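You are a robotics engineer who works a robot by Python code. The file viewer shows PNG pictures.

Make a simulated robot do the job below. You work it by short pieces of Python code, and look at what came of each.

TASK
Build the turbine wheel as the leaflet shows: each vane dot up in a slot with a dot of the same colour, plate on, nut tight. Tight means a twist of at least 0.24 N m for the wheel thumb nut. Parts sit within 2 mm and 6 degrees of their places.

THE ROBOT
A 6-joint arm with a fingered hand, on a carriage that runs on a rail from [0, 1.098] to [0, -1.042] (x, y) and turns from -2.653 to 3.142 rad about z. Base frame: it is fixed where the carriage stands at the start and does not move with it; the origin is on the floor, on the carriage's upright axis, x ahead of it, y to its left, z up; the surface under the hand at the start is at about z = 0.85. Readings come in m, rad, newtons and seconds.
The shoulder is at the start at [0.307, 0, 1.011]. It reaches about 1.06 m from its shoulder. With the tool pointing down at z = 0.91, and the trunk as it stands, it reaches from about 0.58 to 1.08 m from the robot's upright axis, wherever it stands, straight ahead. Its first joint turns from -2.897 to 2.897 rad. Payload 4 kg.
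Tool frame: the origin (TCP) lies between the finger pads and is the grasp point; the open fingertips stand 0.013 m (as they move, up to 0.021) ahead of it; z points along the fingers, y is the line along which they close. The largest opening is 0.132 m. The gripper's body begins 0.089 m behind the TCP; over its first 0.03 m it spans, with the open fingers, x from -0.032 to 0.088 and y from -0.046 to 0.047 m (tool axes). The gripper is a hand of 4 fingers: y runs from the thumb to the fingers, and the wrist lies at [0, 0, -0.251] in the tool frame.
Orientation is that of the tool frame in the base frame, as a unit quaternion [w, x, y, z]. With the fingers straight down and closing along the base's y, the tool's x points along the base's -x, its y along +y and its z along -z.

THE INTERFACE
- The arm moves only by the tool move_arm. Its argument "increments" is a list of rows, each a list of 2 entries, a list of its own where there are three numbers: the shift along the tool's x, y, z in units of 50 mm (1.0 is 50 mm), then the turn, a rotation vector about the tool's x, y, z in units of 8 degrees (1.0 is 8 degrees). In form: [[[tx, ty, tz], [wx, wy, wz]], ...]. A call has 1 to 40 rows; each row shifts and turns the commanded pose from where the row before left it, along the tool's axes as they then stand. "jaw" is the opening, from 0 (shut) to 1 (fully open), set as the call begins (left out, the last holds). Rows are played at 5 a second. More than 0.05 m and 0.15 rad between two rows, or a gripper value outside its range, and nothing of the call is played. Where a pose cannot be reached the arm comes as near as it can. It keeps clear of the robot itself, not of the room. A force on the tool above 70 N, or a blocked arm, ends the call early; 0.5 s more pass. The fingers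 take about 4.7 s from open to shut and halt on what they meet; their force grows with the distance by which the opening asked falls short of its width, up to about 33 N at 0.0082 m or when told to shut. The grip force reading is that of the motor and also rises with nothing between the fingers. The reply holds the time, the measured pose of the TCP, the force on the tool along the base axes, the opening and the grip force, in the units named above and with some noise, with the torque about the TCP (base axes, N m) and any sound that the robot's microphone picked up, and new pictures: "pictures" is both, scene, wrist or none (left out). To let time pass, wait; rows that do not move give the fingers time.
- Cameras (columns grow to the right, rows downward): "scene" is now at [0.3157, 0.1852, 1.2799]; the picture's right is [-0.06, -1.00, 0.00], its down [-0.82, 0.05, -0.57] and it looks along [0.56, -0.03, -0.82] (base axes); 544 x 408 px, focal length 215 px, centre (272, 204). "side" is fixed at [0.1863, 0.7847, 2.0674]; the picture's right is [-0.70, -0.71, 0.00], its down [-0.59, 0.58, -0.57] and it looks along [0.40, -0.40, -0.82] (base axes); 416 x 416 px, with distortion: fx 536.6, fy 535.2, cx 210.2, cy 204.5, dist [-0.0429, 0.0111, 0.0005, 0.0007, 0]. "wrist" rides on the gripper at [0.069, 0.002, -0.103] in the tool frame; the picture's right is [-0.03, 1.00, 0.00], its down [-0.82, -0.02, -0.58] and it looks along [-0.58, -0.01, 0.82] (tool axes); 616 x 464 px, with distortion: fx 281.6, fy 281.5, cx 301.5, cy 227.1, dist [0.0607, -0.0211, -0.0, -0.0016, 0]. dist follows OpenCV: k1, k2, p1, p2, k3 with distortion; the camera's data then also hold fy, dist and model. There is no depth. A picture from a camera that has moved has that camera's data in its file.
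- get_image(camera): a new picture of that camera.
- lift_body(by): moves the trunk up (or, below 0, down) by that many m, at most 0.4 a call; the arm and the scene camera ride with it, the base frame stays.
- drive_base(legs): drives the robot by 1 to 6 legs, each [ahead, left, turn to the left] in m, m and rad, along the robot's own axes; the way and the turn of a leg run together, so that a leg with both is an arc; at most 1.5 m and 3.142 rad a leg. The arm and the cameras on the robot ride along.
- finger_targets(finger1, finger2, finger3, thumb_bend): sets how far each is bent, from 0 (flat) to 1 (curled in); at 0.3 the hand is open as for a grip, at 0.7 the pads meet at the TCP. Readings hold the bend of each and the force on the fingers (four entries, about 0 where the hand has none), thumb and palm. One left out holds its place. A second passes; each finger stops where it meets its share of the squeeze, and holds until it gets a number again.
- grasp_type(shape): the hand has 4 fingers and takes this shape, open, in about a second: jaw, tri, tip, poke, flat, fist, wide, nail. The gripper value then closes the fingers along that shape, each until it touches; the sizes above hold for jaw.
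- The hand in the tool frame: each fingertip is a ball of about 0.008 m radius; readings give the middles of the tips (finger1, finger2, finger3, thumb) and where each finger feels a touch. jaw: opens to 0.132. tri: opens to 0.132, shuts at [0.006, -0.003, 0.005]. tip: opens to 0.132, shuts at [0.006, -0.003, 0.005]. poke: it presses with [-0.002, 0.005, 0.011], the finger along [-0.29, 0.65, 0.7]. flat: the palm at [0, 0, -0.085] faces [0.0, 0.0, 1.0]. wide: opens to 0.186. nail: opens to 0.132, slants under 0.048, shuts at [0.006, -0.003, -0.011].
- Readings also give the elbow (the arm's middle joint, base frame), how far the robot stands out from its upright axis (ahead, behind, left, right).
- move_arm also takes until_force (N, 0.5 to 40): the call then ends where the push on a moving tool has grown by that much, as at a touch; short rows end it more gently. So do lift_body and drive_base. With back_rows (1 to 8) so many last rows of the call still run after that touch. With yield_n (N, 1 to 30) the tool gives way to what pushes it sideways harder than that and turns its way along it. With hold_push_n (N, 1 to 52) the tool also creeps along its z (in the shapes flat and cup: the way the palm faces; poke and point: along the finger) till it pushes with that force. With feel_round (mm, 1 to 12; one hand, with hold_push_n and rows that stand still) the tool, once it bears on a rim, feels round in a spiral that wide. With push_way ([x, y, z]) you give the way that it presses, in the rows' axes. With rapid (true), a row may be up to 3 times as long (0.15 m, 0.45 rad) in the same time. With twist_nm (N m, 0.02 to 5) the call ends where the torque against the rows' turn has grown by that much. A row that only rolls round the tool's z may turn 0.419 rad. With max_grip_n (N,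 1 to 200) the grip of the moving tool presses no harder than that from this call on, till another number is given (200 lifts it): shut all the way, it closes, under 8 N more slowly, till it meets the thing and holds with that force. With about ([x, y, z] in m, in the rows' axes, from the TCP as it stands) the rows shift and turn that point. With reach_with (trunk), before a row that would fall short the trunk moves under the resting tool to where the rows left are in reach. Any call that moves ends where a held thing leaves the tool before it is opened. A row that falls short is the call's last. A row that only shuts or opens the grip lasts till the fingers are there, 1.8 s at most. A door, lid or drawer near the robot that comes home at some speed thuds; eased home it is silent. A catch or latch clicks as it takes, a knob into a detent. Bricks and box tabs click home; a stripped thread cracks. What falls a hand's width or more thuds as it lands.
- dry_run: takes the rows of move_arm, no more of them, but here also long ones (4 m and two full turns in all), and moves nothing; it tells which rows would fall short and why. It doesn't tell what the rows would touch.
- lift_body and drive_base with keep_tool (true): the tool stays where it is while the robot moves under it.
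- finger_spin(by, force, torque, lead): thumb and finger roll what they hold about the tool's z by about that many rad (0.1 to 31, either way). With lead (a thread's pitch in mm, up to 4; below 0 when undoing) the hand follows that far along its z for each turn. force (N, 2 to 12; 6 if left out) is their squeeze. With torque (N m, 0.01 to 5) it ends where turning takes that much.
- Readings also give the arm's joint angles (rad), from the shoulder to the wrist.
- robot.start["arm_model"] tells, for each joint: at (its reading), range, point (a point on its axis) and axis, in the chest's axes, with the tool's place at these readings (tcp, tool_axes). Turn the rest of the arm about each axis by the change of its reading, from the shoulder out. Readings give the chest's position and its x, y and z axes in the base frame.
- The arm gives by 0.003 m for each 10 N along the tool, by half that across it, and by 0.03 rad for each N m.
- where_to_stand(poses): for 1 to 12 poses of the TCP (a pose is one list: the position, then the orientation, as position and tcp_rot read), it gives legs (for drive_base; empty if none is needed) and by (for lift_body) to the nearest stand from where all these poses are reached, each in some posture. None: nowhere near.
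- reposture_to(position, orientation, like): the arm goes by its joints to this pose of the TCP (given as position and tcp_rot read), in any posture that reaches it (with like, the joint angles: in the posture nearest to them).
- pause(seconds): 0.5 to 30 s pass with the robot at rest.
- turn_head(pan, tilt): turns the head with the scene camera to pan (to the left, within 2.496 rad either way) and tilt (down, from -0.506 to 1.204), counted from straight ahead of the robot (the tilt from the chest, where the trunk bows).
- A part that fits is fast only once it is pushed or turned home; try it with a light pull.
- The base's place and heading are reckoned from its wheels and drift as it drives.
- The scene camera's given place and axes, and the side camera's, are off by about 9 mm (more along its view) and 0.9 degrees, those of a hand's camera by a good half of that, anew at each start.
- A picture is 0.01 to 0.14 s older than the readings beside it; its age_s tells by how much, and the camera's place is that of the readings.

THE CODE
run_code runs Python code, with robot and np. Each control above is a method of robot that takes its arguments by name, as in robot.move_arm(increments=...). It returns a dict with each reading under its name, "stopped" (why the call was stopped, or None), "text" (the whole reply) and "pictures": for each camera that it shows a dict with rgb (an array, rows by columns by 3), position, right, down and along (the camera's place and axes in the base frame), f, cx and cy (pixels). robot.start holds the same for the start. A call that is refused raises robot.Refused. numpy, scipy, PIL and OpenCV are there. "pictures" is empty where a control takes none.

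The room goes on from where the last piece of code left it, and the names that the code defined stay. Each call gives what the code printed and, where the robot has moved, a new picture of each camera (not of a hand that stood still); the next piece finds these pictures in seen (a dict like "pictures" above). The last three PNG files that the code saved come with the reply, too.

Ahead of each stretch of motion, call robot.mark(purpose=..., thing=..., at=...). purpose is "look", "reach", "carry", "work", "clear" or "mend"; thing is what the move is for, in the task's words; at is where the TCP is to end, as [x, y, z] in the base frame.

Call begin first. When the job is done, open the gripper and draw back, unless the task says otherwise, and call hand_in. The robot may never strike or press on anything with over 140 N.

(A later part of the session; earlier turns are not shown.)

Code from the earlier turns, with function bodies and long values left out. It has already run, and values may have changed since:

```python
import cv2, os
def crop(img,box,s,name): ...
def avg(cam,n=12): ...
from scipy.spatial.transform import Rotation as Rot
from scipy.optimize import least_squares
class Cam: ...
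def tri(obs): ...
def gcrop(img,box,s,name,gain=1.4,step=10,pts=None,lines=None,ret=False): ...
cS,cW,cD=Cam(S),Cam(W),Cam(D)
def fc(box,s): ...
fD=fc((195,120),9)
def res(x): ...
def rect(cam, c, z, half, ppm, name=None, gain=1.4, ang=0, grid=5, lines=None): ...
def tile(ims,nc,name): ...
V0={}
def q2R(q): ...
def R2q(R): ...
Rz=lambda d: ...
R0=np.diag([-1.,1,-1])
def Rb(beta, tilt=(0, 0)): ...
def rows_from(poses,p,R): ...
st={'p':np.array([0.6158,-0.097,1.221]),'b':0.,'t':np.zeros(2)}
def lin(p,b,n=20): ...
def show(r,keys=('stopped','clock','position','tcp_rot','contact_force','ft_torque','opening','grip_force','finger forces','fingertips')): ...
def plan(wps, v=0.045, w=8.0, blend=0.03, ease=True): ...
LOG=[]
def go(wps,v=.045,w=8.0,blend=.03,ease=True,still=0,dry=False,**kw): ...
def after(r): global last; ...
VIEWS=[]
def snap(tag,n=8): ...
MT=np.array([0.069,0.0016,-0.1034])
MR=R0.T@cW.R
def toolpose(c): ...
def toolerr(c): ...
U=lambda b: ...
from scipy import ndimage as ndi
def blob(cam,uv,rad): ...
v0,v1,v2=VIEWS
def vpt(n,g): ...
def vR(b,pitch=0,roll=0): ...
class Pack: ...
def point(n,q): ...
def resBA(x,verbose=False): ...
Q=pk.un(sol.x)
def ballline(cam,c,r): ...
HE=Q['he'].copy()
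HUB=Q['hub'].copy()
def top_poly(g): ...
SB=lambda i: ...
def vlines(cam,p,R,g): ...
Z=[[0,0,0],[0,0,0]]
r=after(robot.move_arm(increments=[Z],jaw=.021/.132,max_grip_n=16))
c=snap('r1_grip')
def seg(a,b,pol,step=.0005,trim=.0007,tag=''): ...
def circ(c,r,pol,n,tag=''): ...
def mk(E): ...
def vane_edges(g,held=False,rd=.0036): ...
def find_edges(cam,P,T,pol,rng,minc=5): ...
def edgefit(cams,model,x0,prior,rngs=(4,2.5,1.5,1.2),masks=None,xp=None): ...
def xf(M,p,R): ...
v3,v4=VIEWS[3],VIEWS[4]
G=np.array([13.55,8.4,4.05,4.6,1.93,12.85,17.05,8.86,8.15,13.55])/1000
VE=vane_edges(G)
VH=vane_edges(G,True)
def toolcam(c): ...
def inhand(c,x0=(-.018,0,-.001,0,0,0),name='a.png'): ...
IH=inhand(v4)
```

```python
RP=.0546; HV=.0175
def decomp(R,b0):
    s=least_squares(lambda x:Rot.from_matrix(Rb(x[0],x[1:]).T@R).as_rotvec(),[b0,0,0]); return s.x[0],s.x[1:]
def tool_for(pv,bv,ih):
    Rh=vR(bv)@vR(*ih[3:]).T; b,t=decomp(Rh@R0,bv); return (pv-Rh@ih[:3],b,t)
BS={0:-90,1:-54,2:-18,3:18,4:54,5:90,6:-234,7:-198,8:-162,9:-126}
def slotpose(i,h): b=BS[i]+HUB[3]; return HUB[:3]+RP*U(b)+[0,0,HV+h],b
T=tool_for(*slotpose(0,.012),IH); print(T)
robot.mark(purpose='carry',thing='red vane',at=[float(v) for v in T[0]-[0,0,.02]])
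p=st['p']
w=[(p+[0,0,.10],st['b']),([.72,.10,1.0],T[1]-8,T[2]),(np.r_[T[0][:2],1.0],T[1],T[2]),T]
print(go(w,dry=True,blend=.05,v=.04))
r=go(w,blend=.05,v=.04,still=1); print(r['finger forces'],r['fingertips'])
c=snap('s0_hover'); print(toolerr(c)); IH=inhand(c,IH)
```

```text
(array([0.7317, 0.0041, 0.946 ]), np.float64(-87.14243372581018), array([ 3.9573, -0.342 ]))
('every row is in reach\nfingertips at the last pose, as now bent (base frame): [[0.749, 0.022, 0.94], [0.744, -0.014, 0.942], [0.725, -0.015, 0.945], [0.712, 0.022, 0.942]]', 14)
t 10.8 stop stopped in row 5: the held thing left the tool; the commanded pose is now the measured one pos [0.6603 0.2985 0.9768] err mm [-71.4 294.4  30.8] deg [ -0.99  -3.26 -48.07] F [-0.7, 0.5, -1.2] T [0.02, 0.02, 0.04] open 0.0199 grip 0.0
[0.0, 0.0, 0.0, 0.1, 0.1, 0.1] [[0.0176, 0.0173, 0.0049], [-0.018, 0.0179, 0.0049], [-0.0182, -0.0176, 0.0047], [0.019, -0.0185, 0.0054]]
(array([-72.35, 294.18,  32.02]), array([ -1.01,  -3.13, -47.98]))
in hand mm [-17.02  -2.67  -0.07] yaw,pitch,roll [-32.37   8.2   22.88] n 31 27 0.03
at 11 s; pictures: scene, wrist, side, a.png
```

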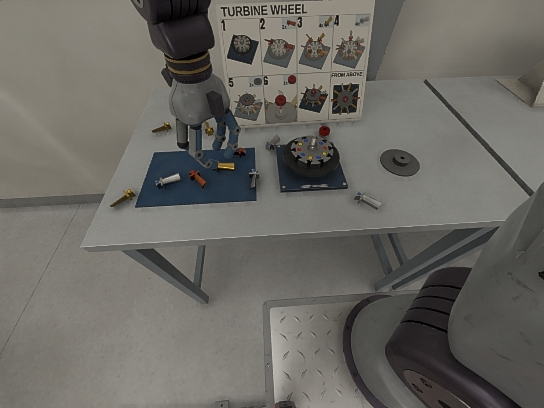

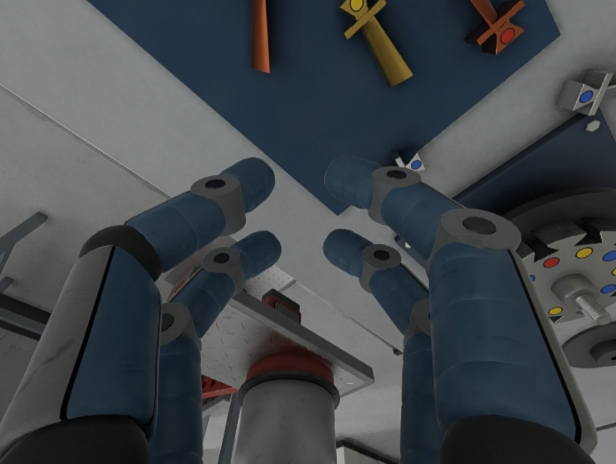

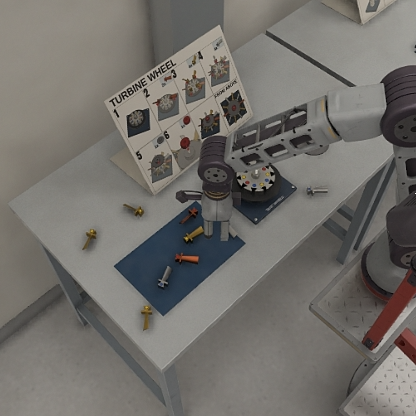

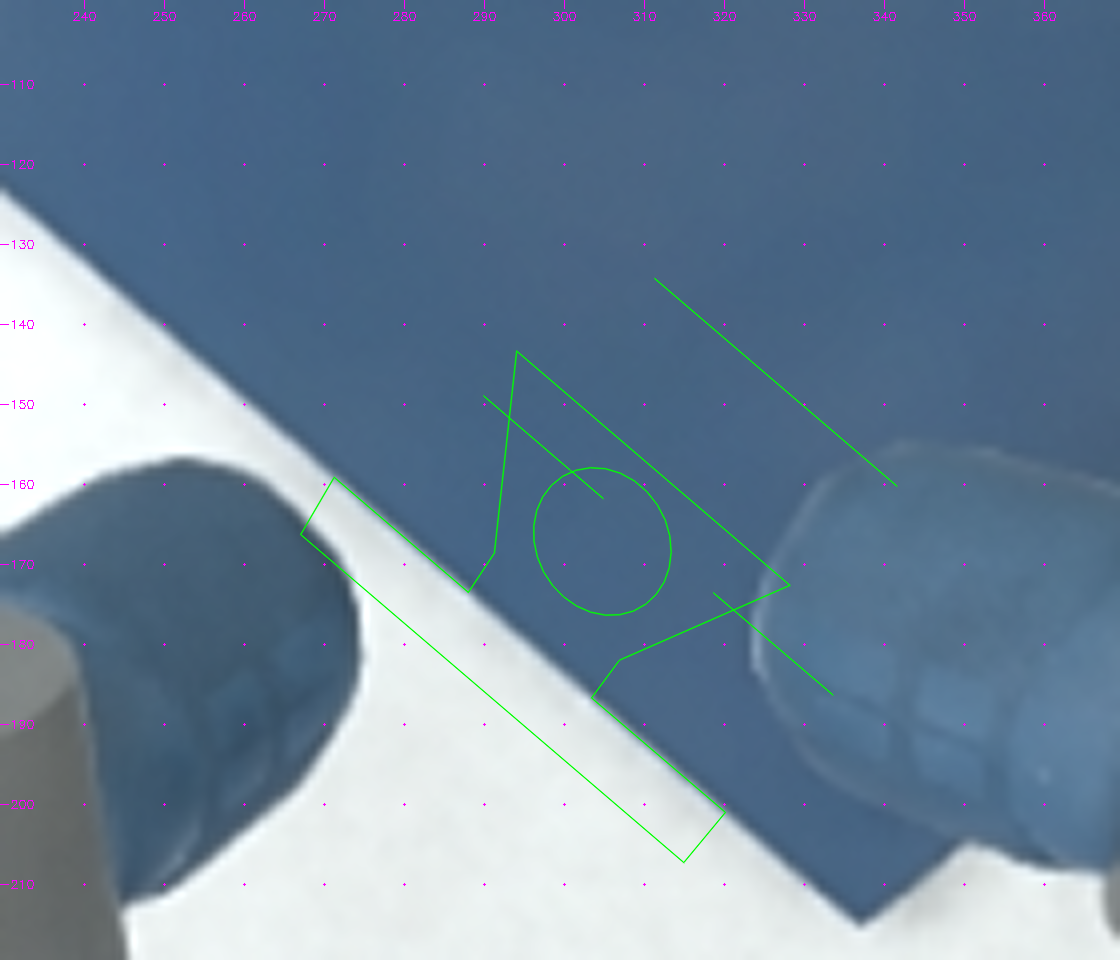

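```python
def sync(c=None):
    p=np.array(last['position']); R=q2R(last['tcp_rot'])
    if c is not None:
        p2,R=toolpose(c); p=(p+p2)/2
    ja=last['joint angles']; b0=-90-np.degrees(ja[0]+ja[6])
    b,t=decomp(R,b0); st.update(p=p,b=b,t=t)
    if c is not None: c.st=dict(st)
sync(c); print(st)
v5=c
CS=cS.adj(Q['S']);CD=cD.adj(Q['D'])
def fixed(n=6):
    a=CS.copy();a.rgb=avg('scene',n)['rgb'];b=CD.copy();b.rgb=avg('side',n)['rgb'];return a,b
s_,d_=fixed()
tile([rect(k,[.68,.37],.874,.04,6,grid=10) for k in (s_,d_,v5.adj(HE))],3,'a.png')
gcrop(v5.rgb,(220,0,616,330),3.4,'b.png',gain=1.6)
```

```text
{'p': array([0.6598, 0.2984, 0.9774]), 'b': np.float64(-135.13790276077526), 't': array([ 0.7645, -0.1599])}
at 11 s; pictures: a.png, b.png
```

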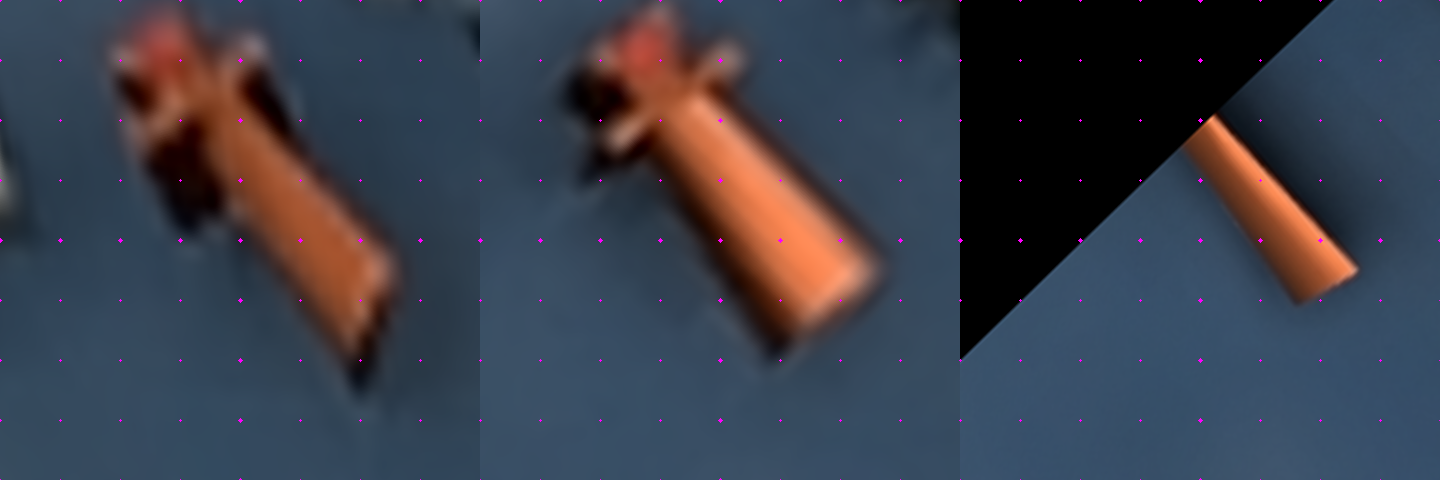

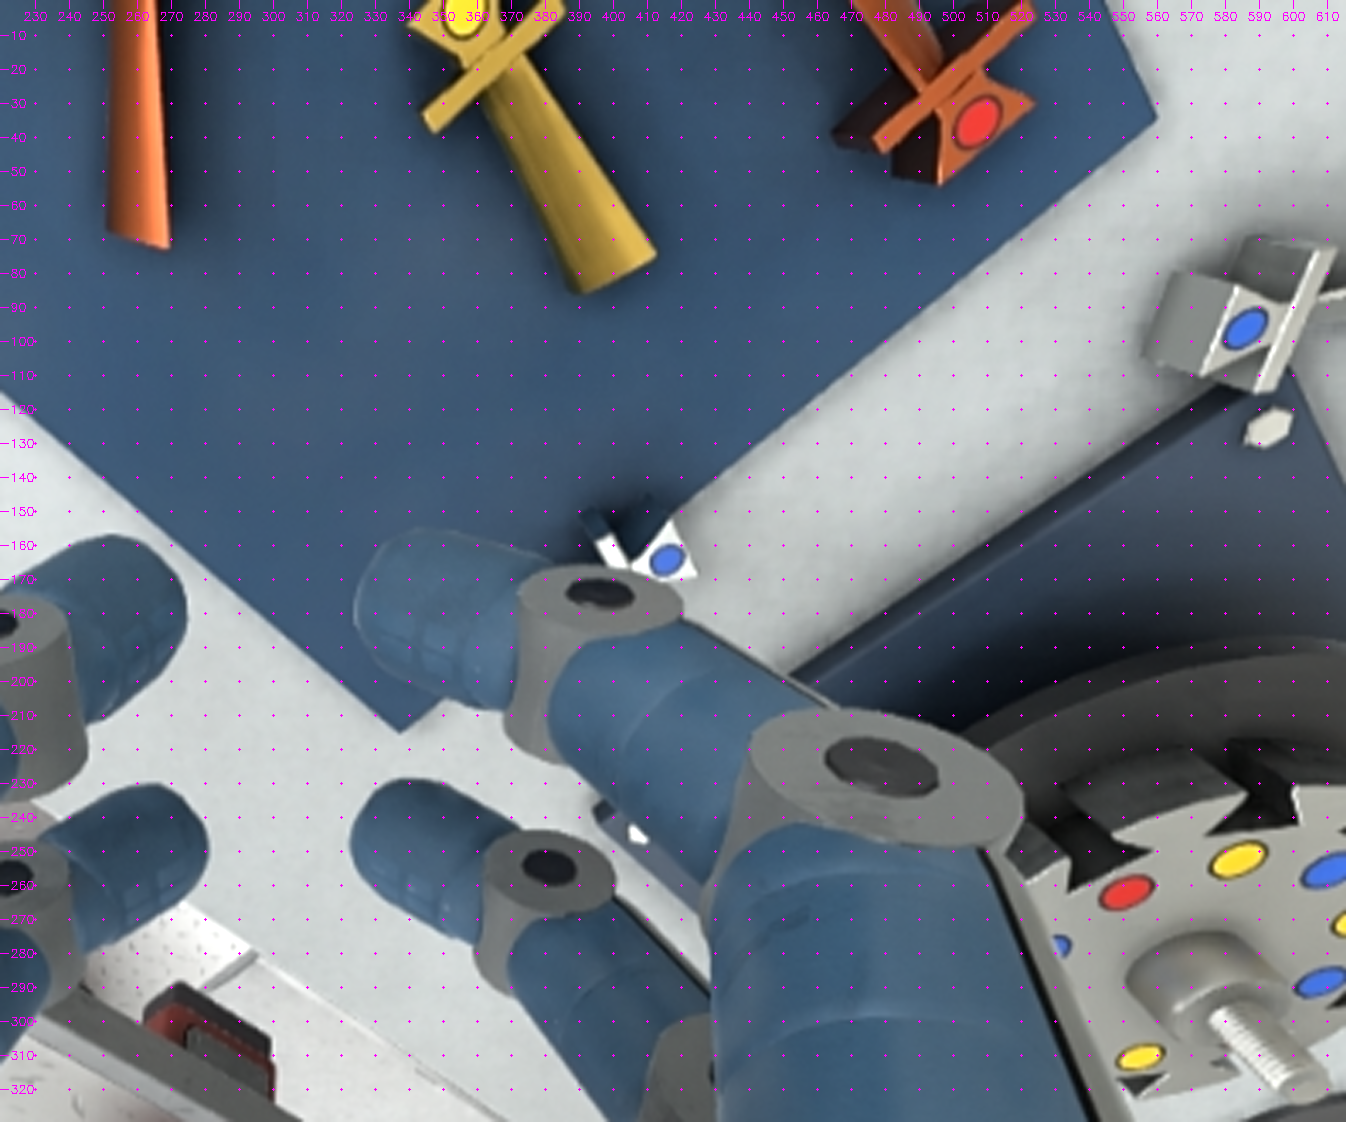

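```python
VP={n:Q[n][:4].copy() for n in V0}
VP['r1']=np.r_[np.array([.712,.3825,.8741])+.0089*U(-141),-141]
VP['b2'][3]-=360
GX=-.0093
def grasp_pos(v,h=.003): return v[:3]+(.018+GX)*U(v[3])+[0,0,.005-h]
def fitvane(c,v,name='a.png',search=(0,),box=None):
    cam=c.adj(HE); best=None
    for dx in search:
        for dy in search:
            x,inf=edgefit([cam],lambda x:xf(VE,x[:3],vR(x[3])),v+[dx,dy,0,0],[.004,.004,.001,8],rngs=(7,5,3.5,2.5,1.5,1.2))
            if best is None or inf['inl']>best[1]['inl']: best=(x,inf)
    x,inf=best; print('vane',x,'change',((x-v)[:3]*1000).round(1),(x-v)[3].round(1),inf['n'],inf['inl'],round(inf['med'],2))
    if name:
        u=cam.proj(x[:3])[0]; gcrop(c.rgb,box or (u[0]-80,u[1]-60,u[0]+80,u[1]+90),5,name,gain=1.7,lines=vlines(cam,x[:3],vR(x[3]),G))
    return x
g=grasp_pos(VP['r1'])
robot.mark(purpose='mend',thing='red vane',at=[float(a) for a in g])
r=go([(g+[0,0,.06],-141,(0,0)),(g+[0,0,.028],-141,(0,0))],v=.035,jaw=.028/.132,max_grip_n=10,still=1)
c=snap('r1_pre2'); print(toolerr(c))
VP['r1']=fitvane(c,VP['r1'],search=(0,-.002,.002))
```

```text
t 12.4 stop None pos [0.6977 0.3721 0.9034] err mm [-0.6  0.7 -0.7] deg [-0.08  0.22  0.15] F [0.1, 0.2, 0.2] T [-0.02, -0.02, -0.04] open 0.0277 grip 0.1
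(array([-0.  ,  0.08, -0.18]), array([-0.03,  0.2 ,  0.16]))
vane [   0.7049    0.378     0.8741 -143.4508] change [-0.2  1.1 -0. ] -2.5 185 176 0.1
at 12 s; pictures: scene, wrist, side, a.png
```

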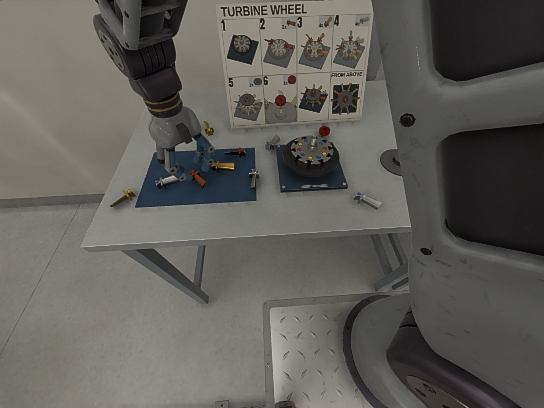

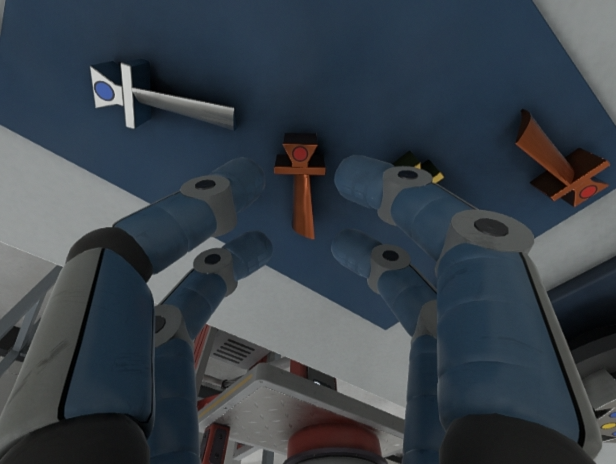

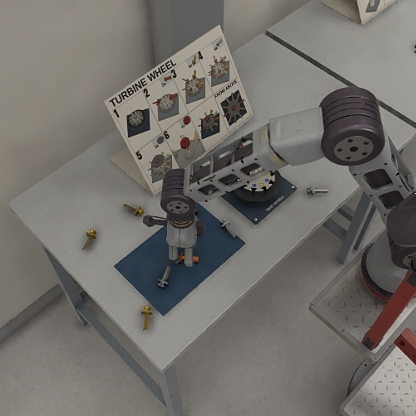

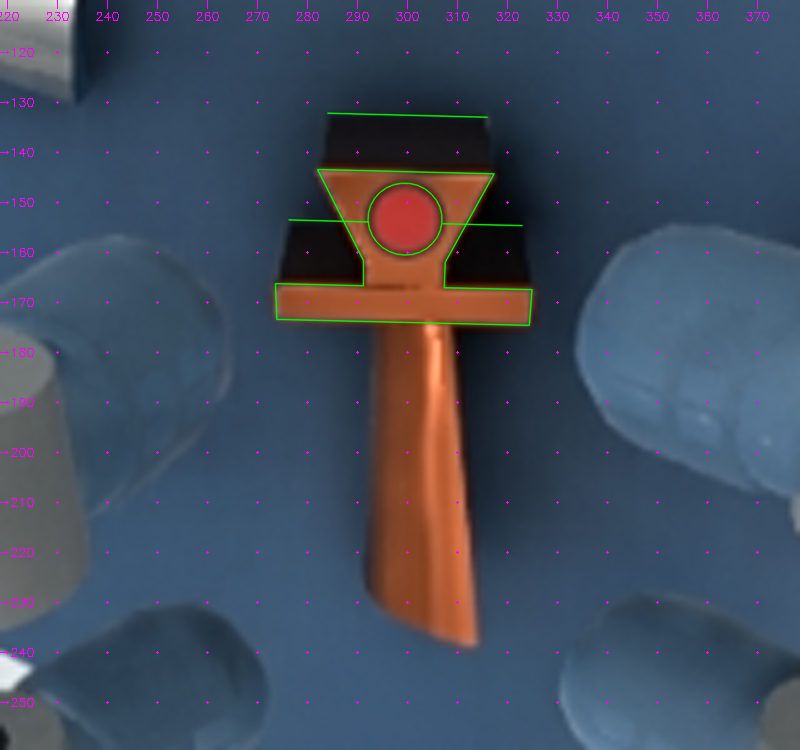

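```python
VP['b3']=fitvane(c,VP['b3'],name=None,search=(0,-.002,.002)); VP['r0']=fitvane(c,VP['r0'],name=None)
v=VP['r1']; g=grasp_pos(v,.004)
r=go([(g,v[3])],v=.02)
r=after(robot.finger_targets(finger1=.7,thumb_bend=.7)); print(r['text'])
c=snap('r1_grip2'); print(toolerr(c))
VH=vane_edges(G,True)
IH=inhand(c,(-.018-GX,0,-.001,0,0,0))
```

```text
vane [  0.6852   0.4563   0.8728 -68.5335] change [-0.7  0.7 -1.3] -5.0 164 102 0.29
vane [ 0.7856  0.2637  0.8744 89.4468] change [1.  0.1 0.3] -0.2 153 116 0.19
t 13.5 stop None pos [0.698  0.3716 0.8743] err mm [ 0.1 -1.2 -0.8] deg [-0.07  0.22 -0.08] F [-0.6, -0.5, 0.7] T [0.0, -0.02, 0.01] open 0.0277 grip 0.0
t 14.8 stop None pos [0.698  0.3719 0.8748] err mm [ 0.1 -0.9 -0.3] deg [-0.07  0.22  0.07] F [-1.5, 0.1, 0.9] T [0.01, -0.02, 0.02] open 0.0111 grip 4.8
clock: 14.8
position: [0.698, 0.3719, 0.8748]
tcp_rot: [0.0, 0.949, 0.314, -0.002]
contact_force: [-1.5, 0.1, 0.9]
mean force: [-0.24, 0.21, 0.01]
ft_torque: [0.01, -0.02, 0.02]
opening: 0.0111
grip_force: 4.8
shape: fingers
bend: [0.62, 0.61, 0.61, 0.7]
finger forces: [4.1, 0.1, 0.0, 0.1, 5.3, 0.0]
fingertips: [[0.0181, 0.0187, 0.008], [-0.0178, 0.0217, 0.0051], [-0.0177, -0.022, 0.0053], [0.0178, -0.0071, 0.0047]]
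touch: [[0.0203, 0.014, 0.0077], -, -, [0.019, -0.0018, 0.0067]]
joint angles: [-0.763, 0.513, 0.0, 1.829, 0.002, 0.799, 1.693]
elbow: [0.4836, 0.1686, 1.3629]
trunk travel left (down, up): [-0.325, 0.303]
robot x, y, heading: [-0.0011, 0.0008, 0.0]
stands out: [0.781, 0.3, 1.328, 1.272]
chest position: [0.3062, 0.0015, 1.0111]
chest axes: [[1.0, 0.0001, 0.0], [-0.0001, 1.0, 0.0], [0.0, 0.0, 1.0]]
head pan, tilt: [-0.061, 0.97]
(array([-0.05,  1.05, -0.33]), array([-0.09,  0.06,  0.06]))
in hand mm [-9.12  0.38  2.76] yaw,pitch,roll [ 7.73 -2.66 13.75] n 75 64 0.1
at 15 s; pictures: scene, wrist, side, a.png
```

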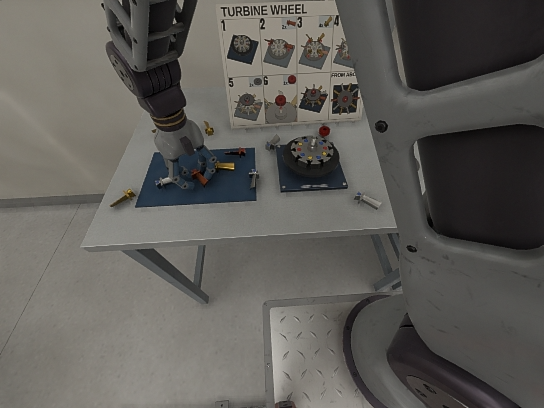

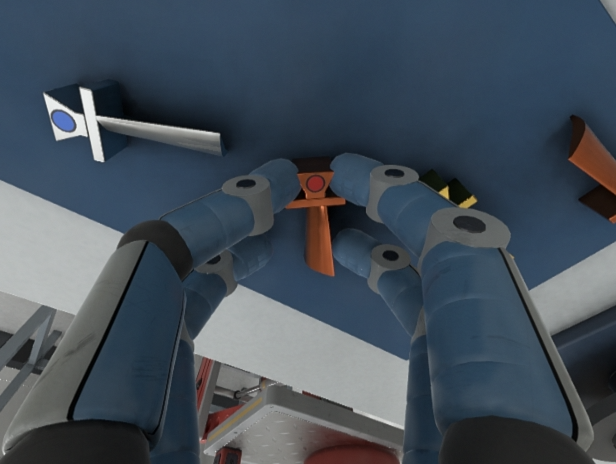

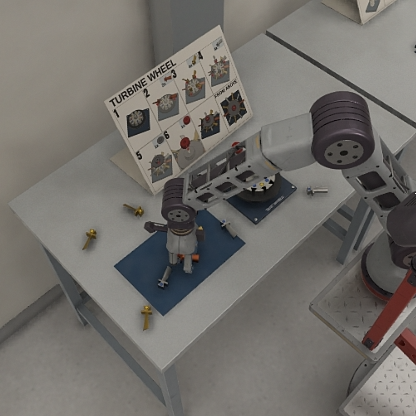

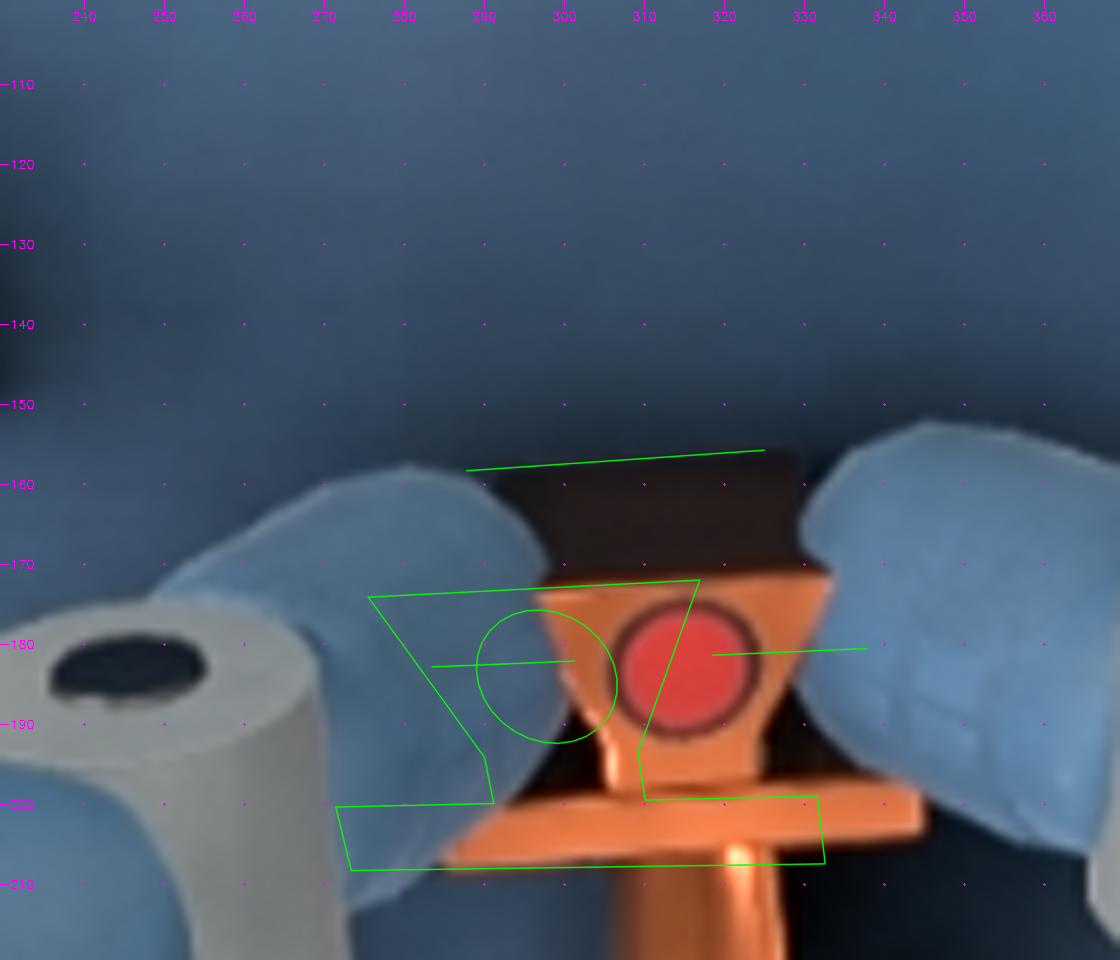

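```python
def held_edges(g):
    a,wb,wn,xn,t,wp,H,xd,wbb,ab=g; E=[]
    E+=seg([-a,wb,0],[-a,-wb,0],1,24,.0015,'back')
    E+=seg([-ab,wbb,-H],[-ab,-wbb,-H],0,24,.0012,'bot')
    for s in (1,-1):
        E+=seg([-xn,s*wn,0],[-a*.5-xn*.5,s*(wb+wn)/2,0],s,7,.0005,'flank')
        E+=seg([-t,s*wn,0],[-xn,s*wn,0],s,4,.0008,'neck')
        E+=seg([-t,s*.010,0],[-t,s*(wn+.0005),0],s,10,tag='pin')
        E+=seg([t,s*.0055,0],[t,s*wp,0],s,14,tag='pout')
        E+=seg([t,s*wp,0],[-t*.3,s*wp,0],s,3,.0007,tag='pend')
        E+=seg([-a,s*wb,-.010],[-ab,s*wbb,-H+.002],0,5,tag='vert')
    E+=circ([-xd,0,0],.0036,9,36,'dot')
    return mk(E)
VH=held_edges(G)
def inhand(c,x0=None,name='a.png'):
    k=toolcam(c); best=None
    if x0 is None:
        ft=np.array(c.read['fingertips']); x0=(-.018-GX,(ft[0,1]+ft[3,1])/2,-.001,0,0,0)
    for dyaw in (0,-4,4):
      for dx,dy in ((0,0),(.0012,0),(-.0012,0),(0,.0012),(0,-.0012)):
        xs=np.array(x0,float); xs[3]+=dyaw; xs[0]+=dx; xs[1]+=dy
        x,inf=edgefit([k],lambda x:xf(VH,x[:3],vR(*x[3:])),xs,[.003,.003,.002,8,8,8],rngs=(5,3.5,2.5,1.5,1.2),xp=x0)
        if best is None or inf['inl']>best[1]['inl']: best=(x,inf)
    x,inf=best
    print('in hand mm',(x[:3]*1000).round(2),'yaw,pitch,roll',x[3:].round(2),'n',inf['n'],inf['inl'],round(inf['med'],2),'sd',(inf['sd']*[1e3,1e3,1e3,1,1,1]).round(2))
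    if name: gcrop(c.rgb,(240,120,380,240),8,name,gain=1.8,lines=vlines(k,x[:3],vR(*x[3:]),G)[:3])
    return x
IH=inhand(c,name='b.png')
r=go([(st['p']+[0,0,.012],st['b'])],v=.008,still=2); print(r['finger forces'],r['fingertips'])
c=snap('r1_lift'); IH=inhand(c,IH)
```

```text
in hand mm [-7.91  6.11 -0.41] yaw,pitch,roll [ 0.17 -1.03 -6.06] n 163 146 0.11 sd [0.09 0.03 0.17 0.23 0.15 0.41]
t 16.1 stop None pos [0.698  0.373  0.8878] err mm [0.1 0.2 0.7] deg [-0.07  0.22  0.07] F [0.7, 0.5, 0.1] T [-0.01, -0.02, -0.03] open 0.0111 grip 4.2
[3.9, 0.0, 0.1, 0.0, 4.2, 0.0] [[0.0181, 0.0187, 0.008], [-0.0178, 0.0217, 0.0051], [-0.0177, -0.022, 0.0053], [0.0193, -0.0069, 0.0044]]
in hand mm [-7.75  6.31 -1.82] yaw,pitch,roll [ -3.11   5.33 -12.86] n 169 146 0.17 sd [0.08 0.04 0.17 0.3  0.15 0.4 ]
at 16 s; pictures: scene, wrist, side, b.png, a.png
```

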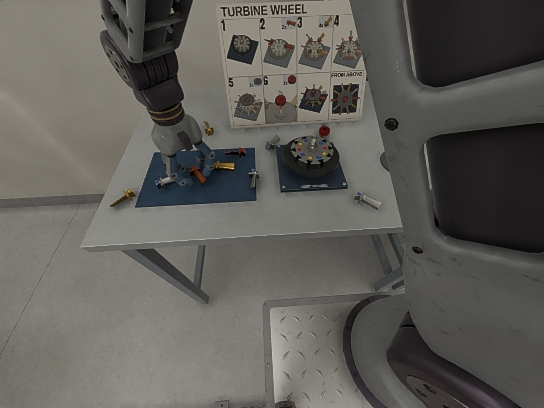

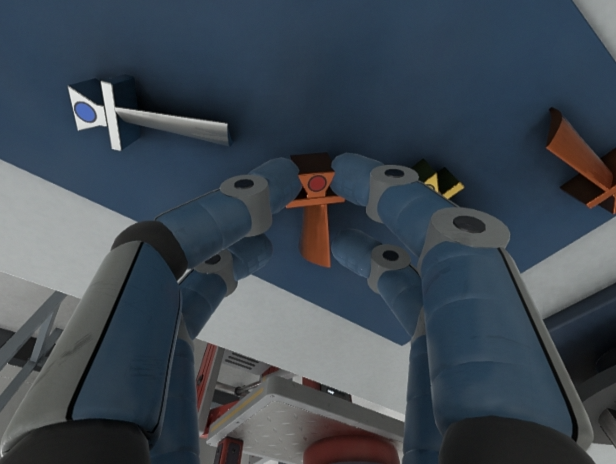

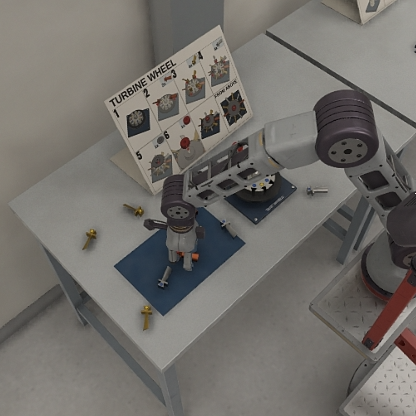

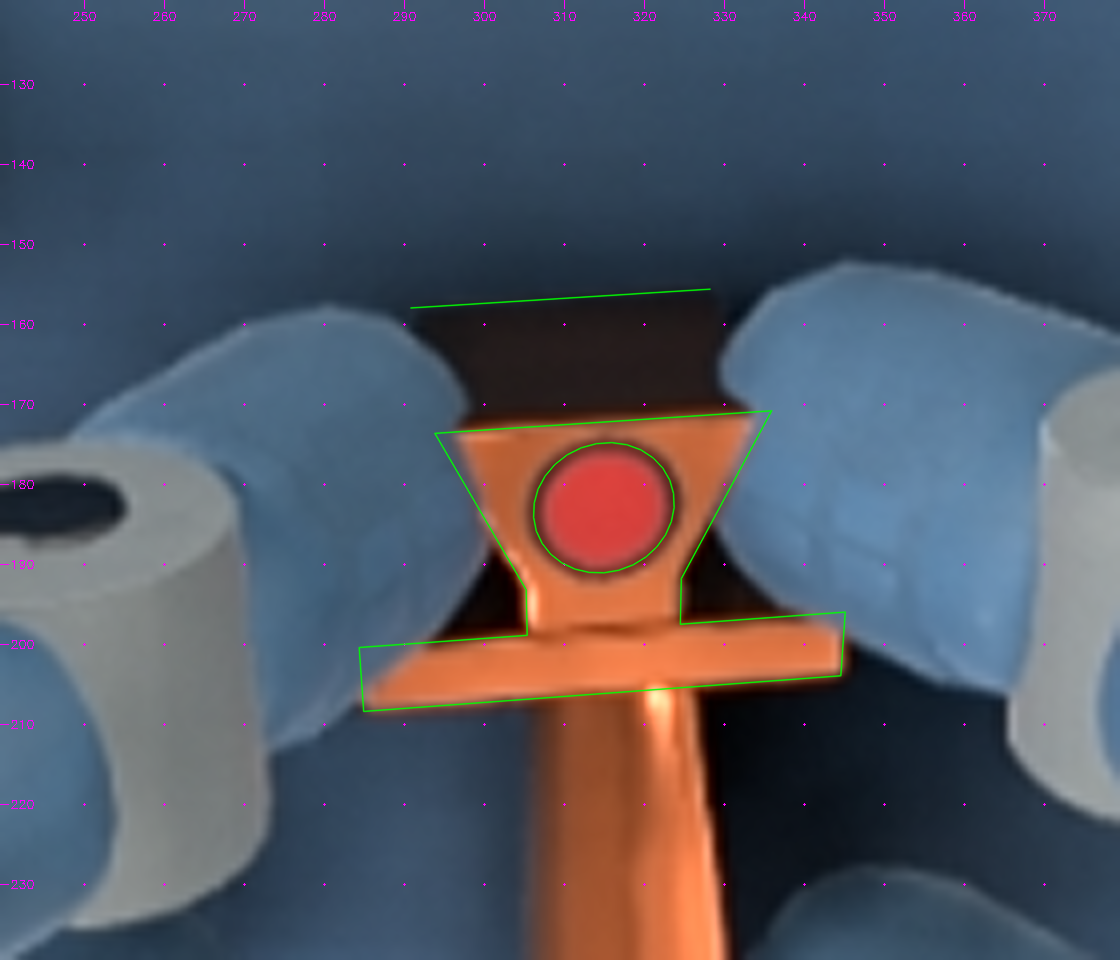

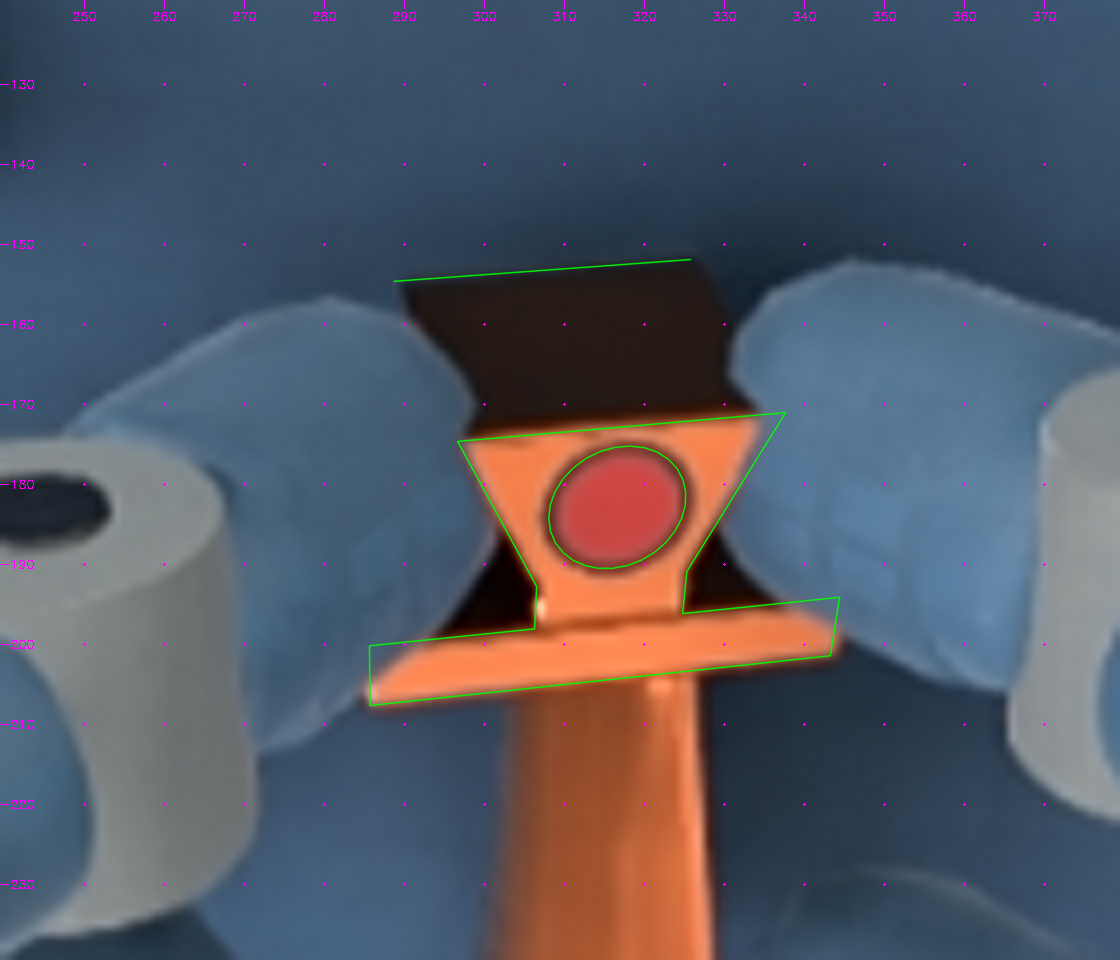

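```python
r=after(robot.pause(seconds=1.0)); print(r['finger forces'],r['fingertips'],r.get('mean force'),r.get('touch'))
c=snap('r1_lift2'); IH=inhand(c,IH)
```

```text
t 17.1 stop None pos [0.6981 0.373  0.8876] err mm [0.2 0.2 0.5] deg [-0.07  0.22  0.07] F [-0.6, 0.2, -0.2] T [0.01, -0.01, 0.02] open 0.0111 grip 3.9
[4.0, 0.0, 0.0, 0.0, 4.2, 0.1] [[0.0181, 0.0187, 0.008], [-0.0178, 0.0217, 0.0051], [-0.0177, -0.022, 0.0053], [0.0193, -0.0069, 0.0044]] [-0.33, -0.04, -0.58] [[0.02, 0.0153, 0.007], None, None, [0.0202, -0.0021, 0.0044]]
in hand mm [-7.72  6.35 -1.88] yaw,pitch,roll [ -2.86   5.44 -12.54] n 169 147 0.13 sd [0.08 0.04 0.17 0.28 0.15 0.39]
at 17 s; pictures: scene, wrist, side, a.png
```

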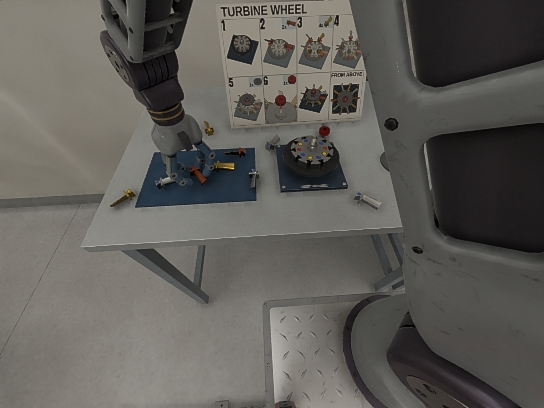

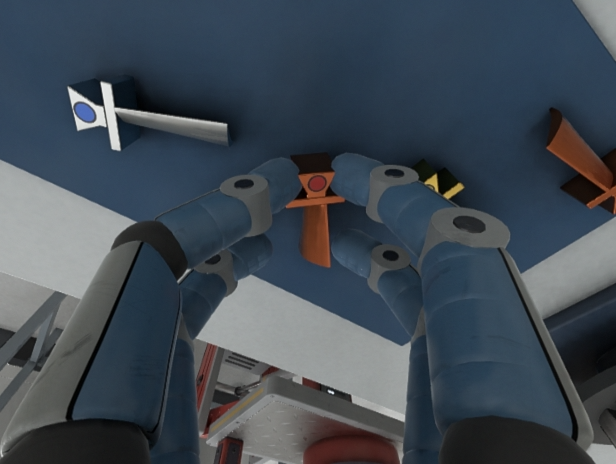

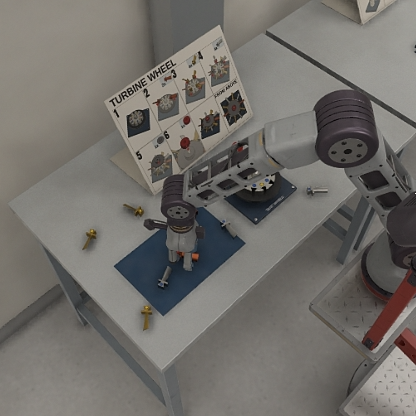

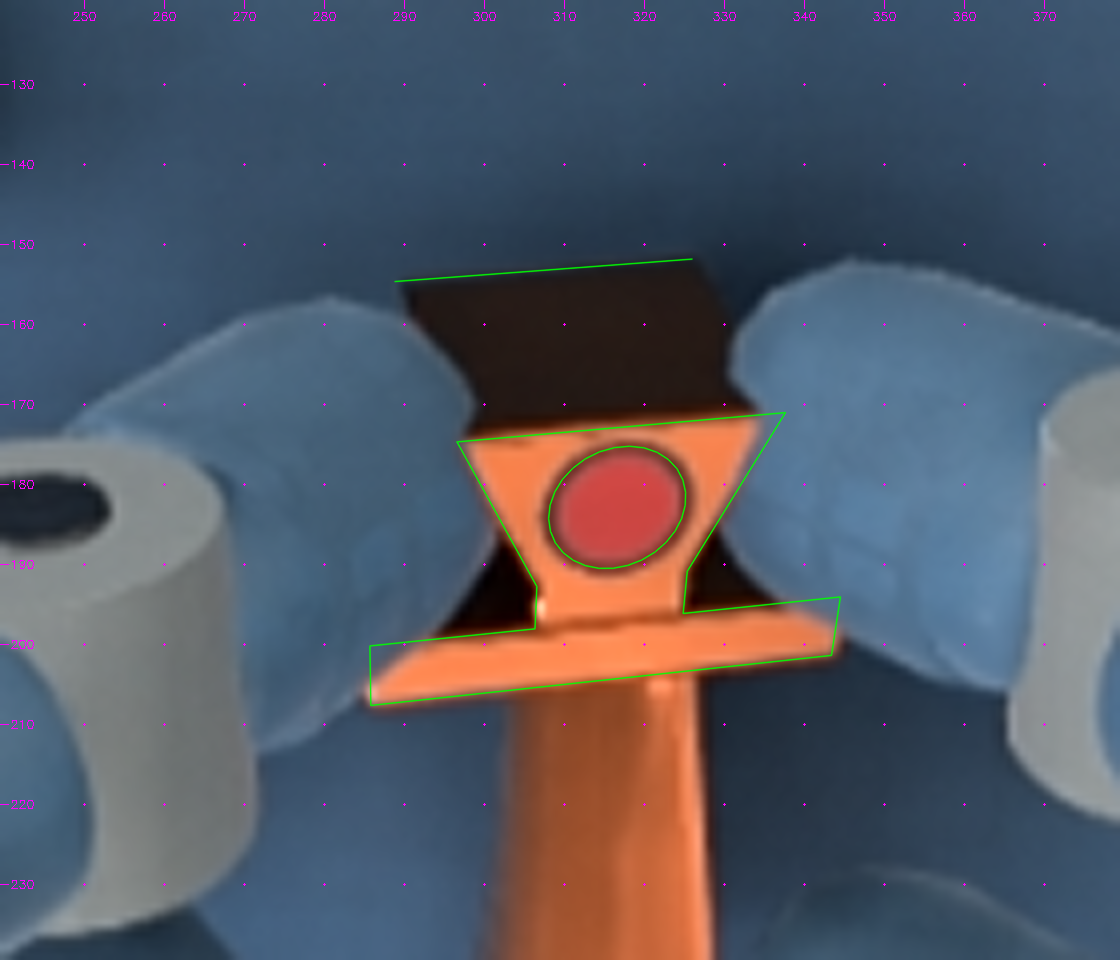

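```python
T=tool_for(*slotpose(0,.012),IH); print(T)
robot.mark(purpose='carry',thing='red vane',at=[float(v) for v in T[0]-[0,0,.018]])
p=st['p']
w=[(p+[0,-.01,.06],st['b']),([.715,.14,.99],T[1]-12,T[2]*.8),(np.r_[T[0][:2],.99],T[1],T[2]),T]
print(go(w,dry=True,blend=.04,v=.03))
r=go(w,blend=.04,v=.03,still=2); print(r['finger forces'],r['fingertips'])
c=snap('s0_hover'); print(toolerr(c)); IH=inhand(c,IH)
```

```text
(array([0.7232, 0.0151, 0.9472]), np.float64(-87.52520679228108), array([-12.276 ,  -5.9745]))
('every row is in reach\nfingertips at the last pose, as now bent (base frame): [[0.742, 0.033, 0.941], [0.746, -0.002, 0.948], [0.703, -0.004, 0.939], [0.716, 0.034, 0.939]]', 17)
t 18.4 stop stopped in row 5: the held thing left the tool; the commanded pose is now the measured one pos [0.7015 0.3057 0.9569] err mm [-21.7 290.6   9.7] deg [  8.11   7.7  -44.78] F [-1.0, -0.1, -0.3] T [0.01, 0.0, 0.01] open 0.0046 grip 0.0
[0.0, 0.1, 0.1, 0.1, 0.1, 0.0] [[0.0177, 0.0117, 0.006], [-0.0178, 0.0217, 0.0051], [-0.0177, -0.022, 0.0053], [0.0191, -0.007, 0.0057]]
(array([-21.37, 290.24,  11.84]), array([  8.16,   7.71, -44.61]))
in hand mm [-11.4    7.89  -2.1 ] yaw,pitch,roll [-24.46  -2.67   1.43] n 24 22 0.11 sd [1.27 2.76 1.39 3.02 1.01 6.91]
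at 18 s; pictures: scene, wrist, side, a.png
```

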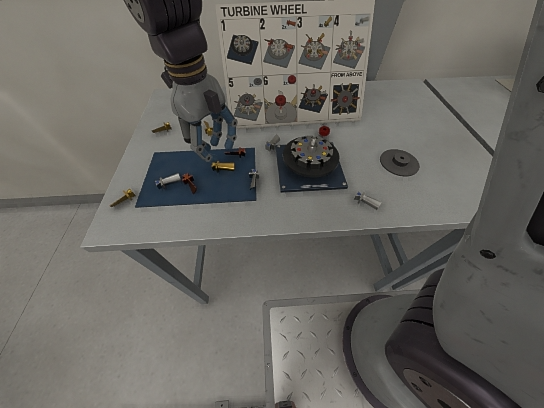

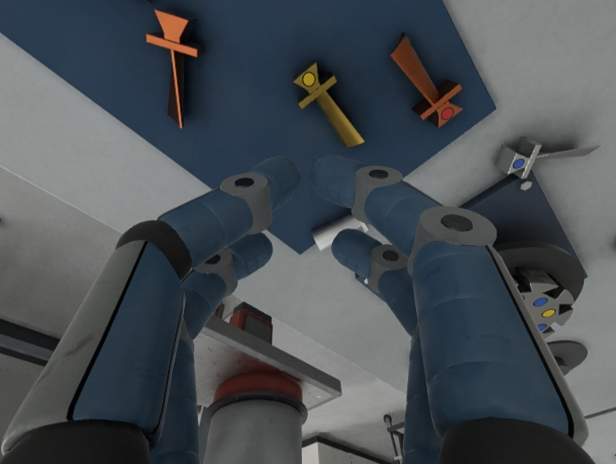

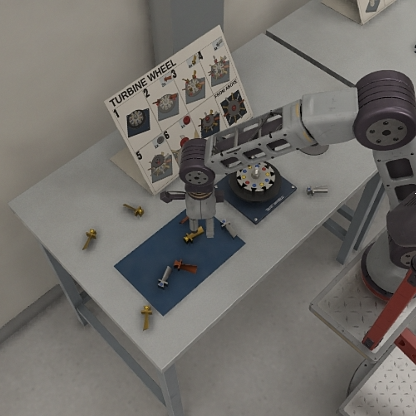

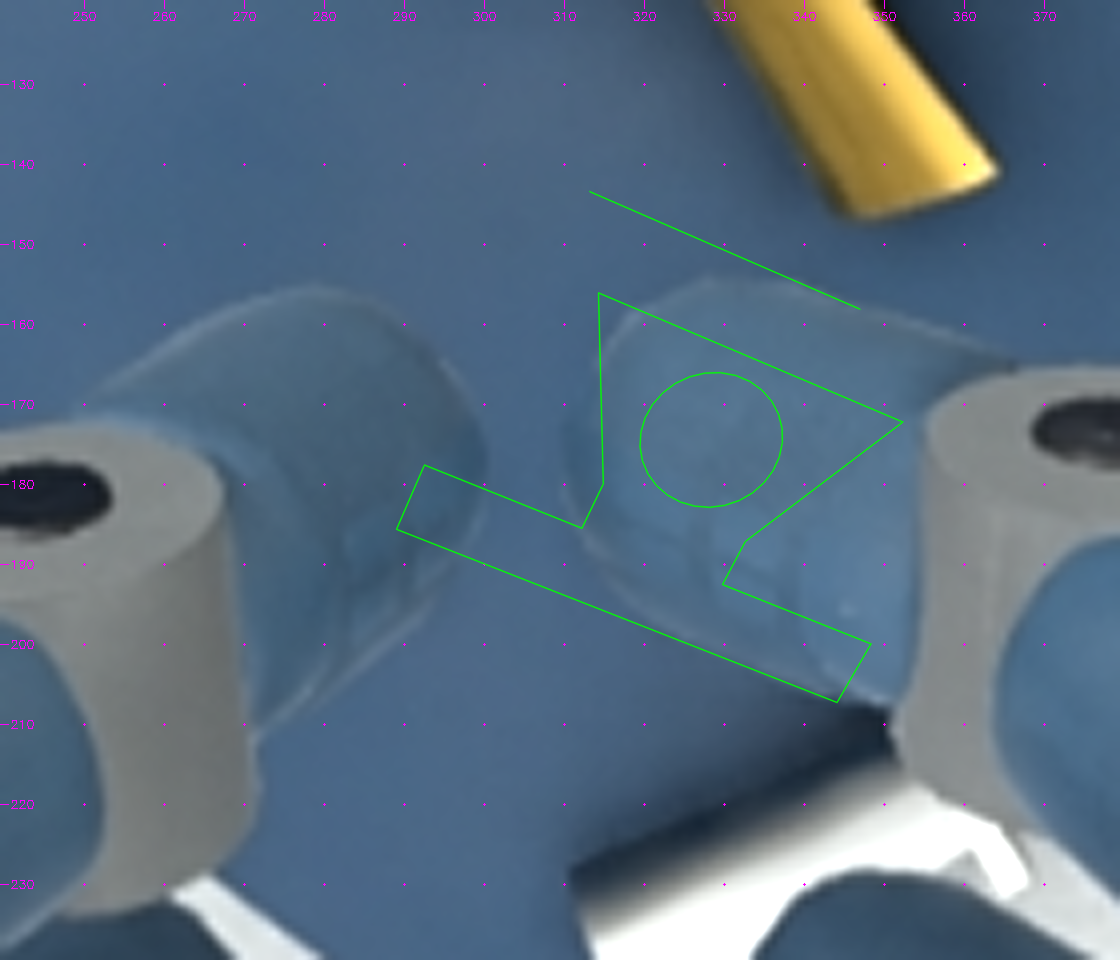

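```python
for s_,l in LOG:
    if l['stopped']: print(l['text']); print('---')
sync(c); print(st)
vF=c
gcrop(c.rgb,(120,0,380,160),5,'a.png',gain=1.7)
for i,v in enumerate(VIEWS): print(i,v.tag)
tile([gcrop(VIEWS[7].rgb,(30,70,250,175),6,None,gain=1.5,ret=True),gcrop(VIEWS[6].rgb,(500,100,616,215),6,None,gain=2.2,ret=True)],1,'b.png')
s_,d_=fixed()
tile([rect(k,[.69,.41],.874,.07,4,grid=10) for k in (s_,d_)],2,'c.png')
```

```text
clock: 10.8
position: [0.6603, 0.2985, 0.9768]
tcp_rot: [-0.005, 0.925, 0.381, -0.003]
contact_force: [-0.7, 0.5, -1.2]
ft_torque: [0.02, 0.02, 0.04]
opening: 0.0199
grip_force: 0.0
shape: tip
bend: [0.64, 0.64, 0.64, 0.64]
finger forces: [0.0, 0.0, 0.0, 0.1, 0.1, 0.1]
fingertips: [[0.0176, 0.0173, 0.0049], [-0.018, 0.0179, 0.0049], [-0.0182, -0.0176, 0.0047], [0.019, -0.0185, 0.0054]]
joint angles: [-0.695, 0.225, 0.0, 1.967, 0.017, 0.951, 1.473]
elbow: [0.4109, 0.085, 1.4136]
joints allow a turn about the tool's z of: [1.396, -4.363]
trunk travel left (down, up): [-0.325, 0.303]
robot x, y, heading: [-0.0011, 0.0008, 0.0]
stands out: [0.737, 0.3, 1.328, 1.272]
chest position: [0.3063, 0.0016, 1.0111]
chest axes: [[1.0, 0.0001, 0.0], [-0.0001, 1.0, 0.0], [0.0, 0.0, 1.0]]
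head pan, tilt: [-0.061, 0.97]
stopped in row 5: the held thing left the tool; the commanded pose is now the measured one
---
clock: 18.4
position: [0.7015, 0.3057, 0.9569]
tcp_rot: [0.024, 0.915, 0.403, 0.0]
contact_force: [-1.0, -0.1, -0.3]
ft_torque: [0.01, 0.0, 0.01]
opening: 0.0046
grip_force: 0.0
shape: fingers
bend: [0.67, 0.61, 0.61, 0.7]
finger forces: [0.0, 0.1, 0.1, 0.1, 0.1, 0.0]
fingertips: [[0.0177, 0.0117, 0.006], [-0.0178, 0.0217, 0.0051], [-0.0177, -0.022, 0.0053], [0.0191, -0.007, 0.0057]]
joint angles: [-0.682, 0.33, 0.0, 1.873, -0.056, 0.953, 1.454]
elbow: [0.4439, 0.109, 1.4015]
joints allow a turn about the tool's z of: [1.571, -4.363]
trunk travel left (down, up): [-0.325, 0.303]
robot x, y, heading: [-0.0011, 0.0008, 0.0]
stands out: [0.772, 0.3, 1.328, 1.272]
chest position: [0.3063, 0.0015, 1.0111]
chest axes: [[1.0, 0.0, 0.0], [0.0, 1.0, 0.0], [0.0, 0.0, 1.0]]
head pan, tilt: [-0.061, 0.97]
stopped in row 5: the held thing left the tool; the commanded pose is now the measured one
---
{'p': array([0.7017, 0.3055, 0.958 ]), 'b': np.float64(-132.293440878318), 't': array([-2.5035, -1.0567])}
0 start
1 pass1
2 r1_pre
3 r1_at
4 r1_grip
5 s0_hover
6 r1_pre2
7 r1_grip2
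8 r1_lift
9 r1_lift2
10 s0_hover
at 18 s; pictures: a.png, b.png, c.png
```

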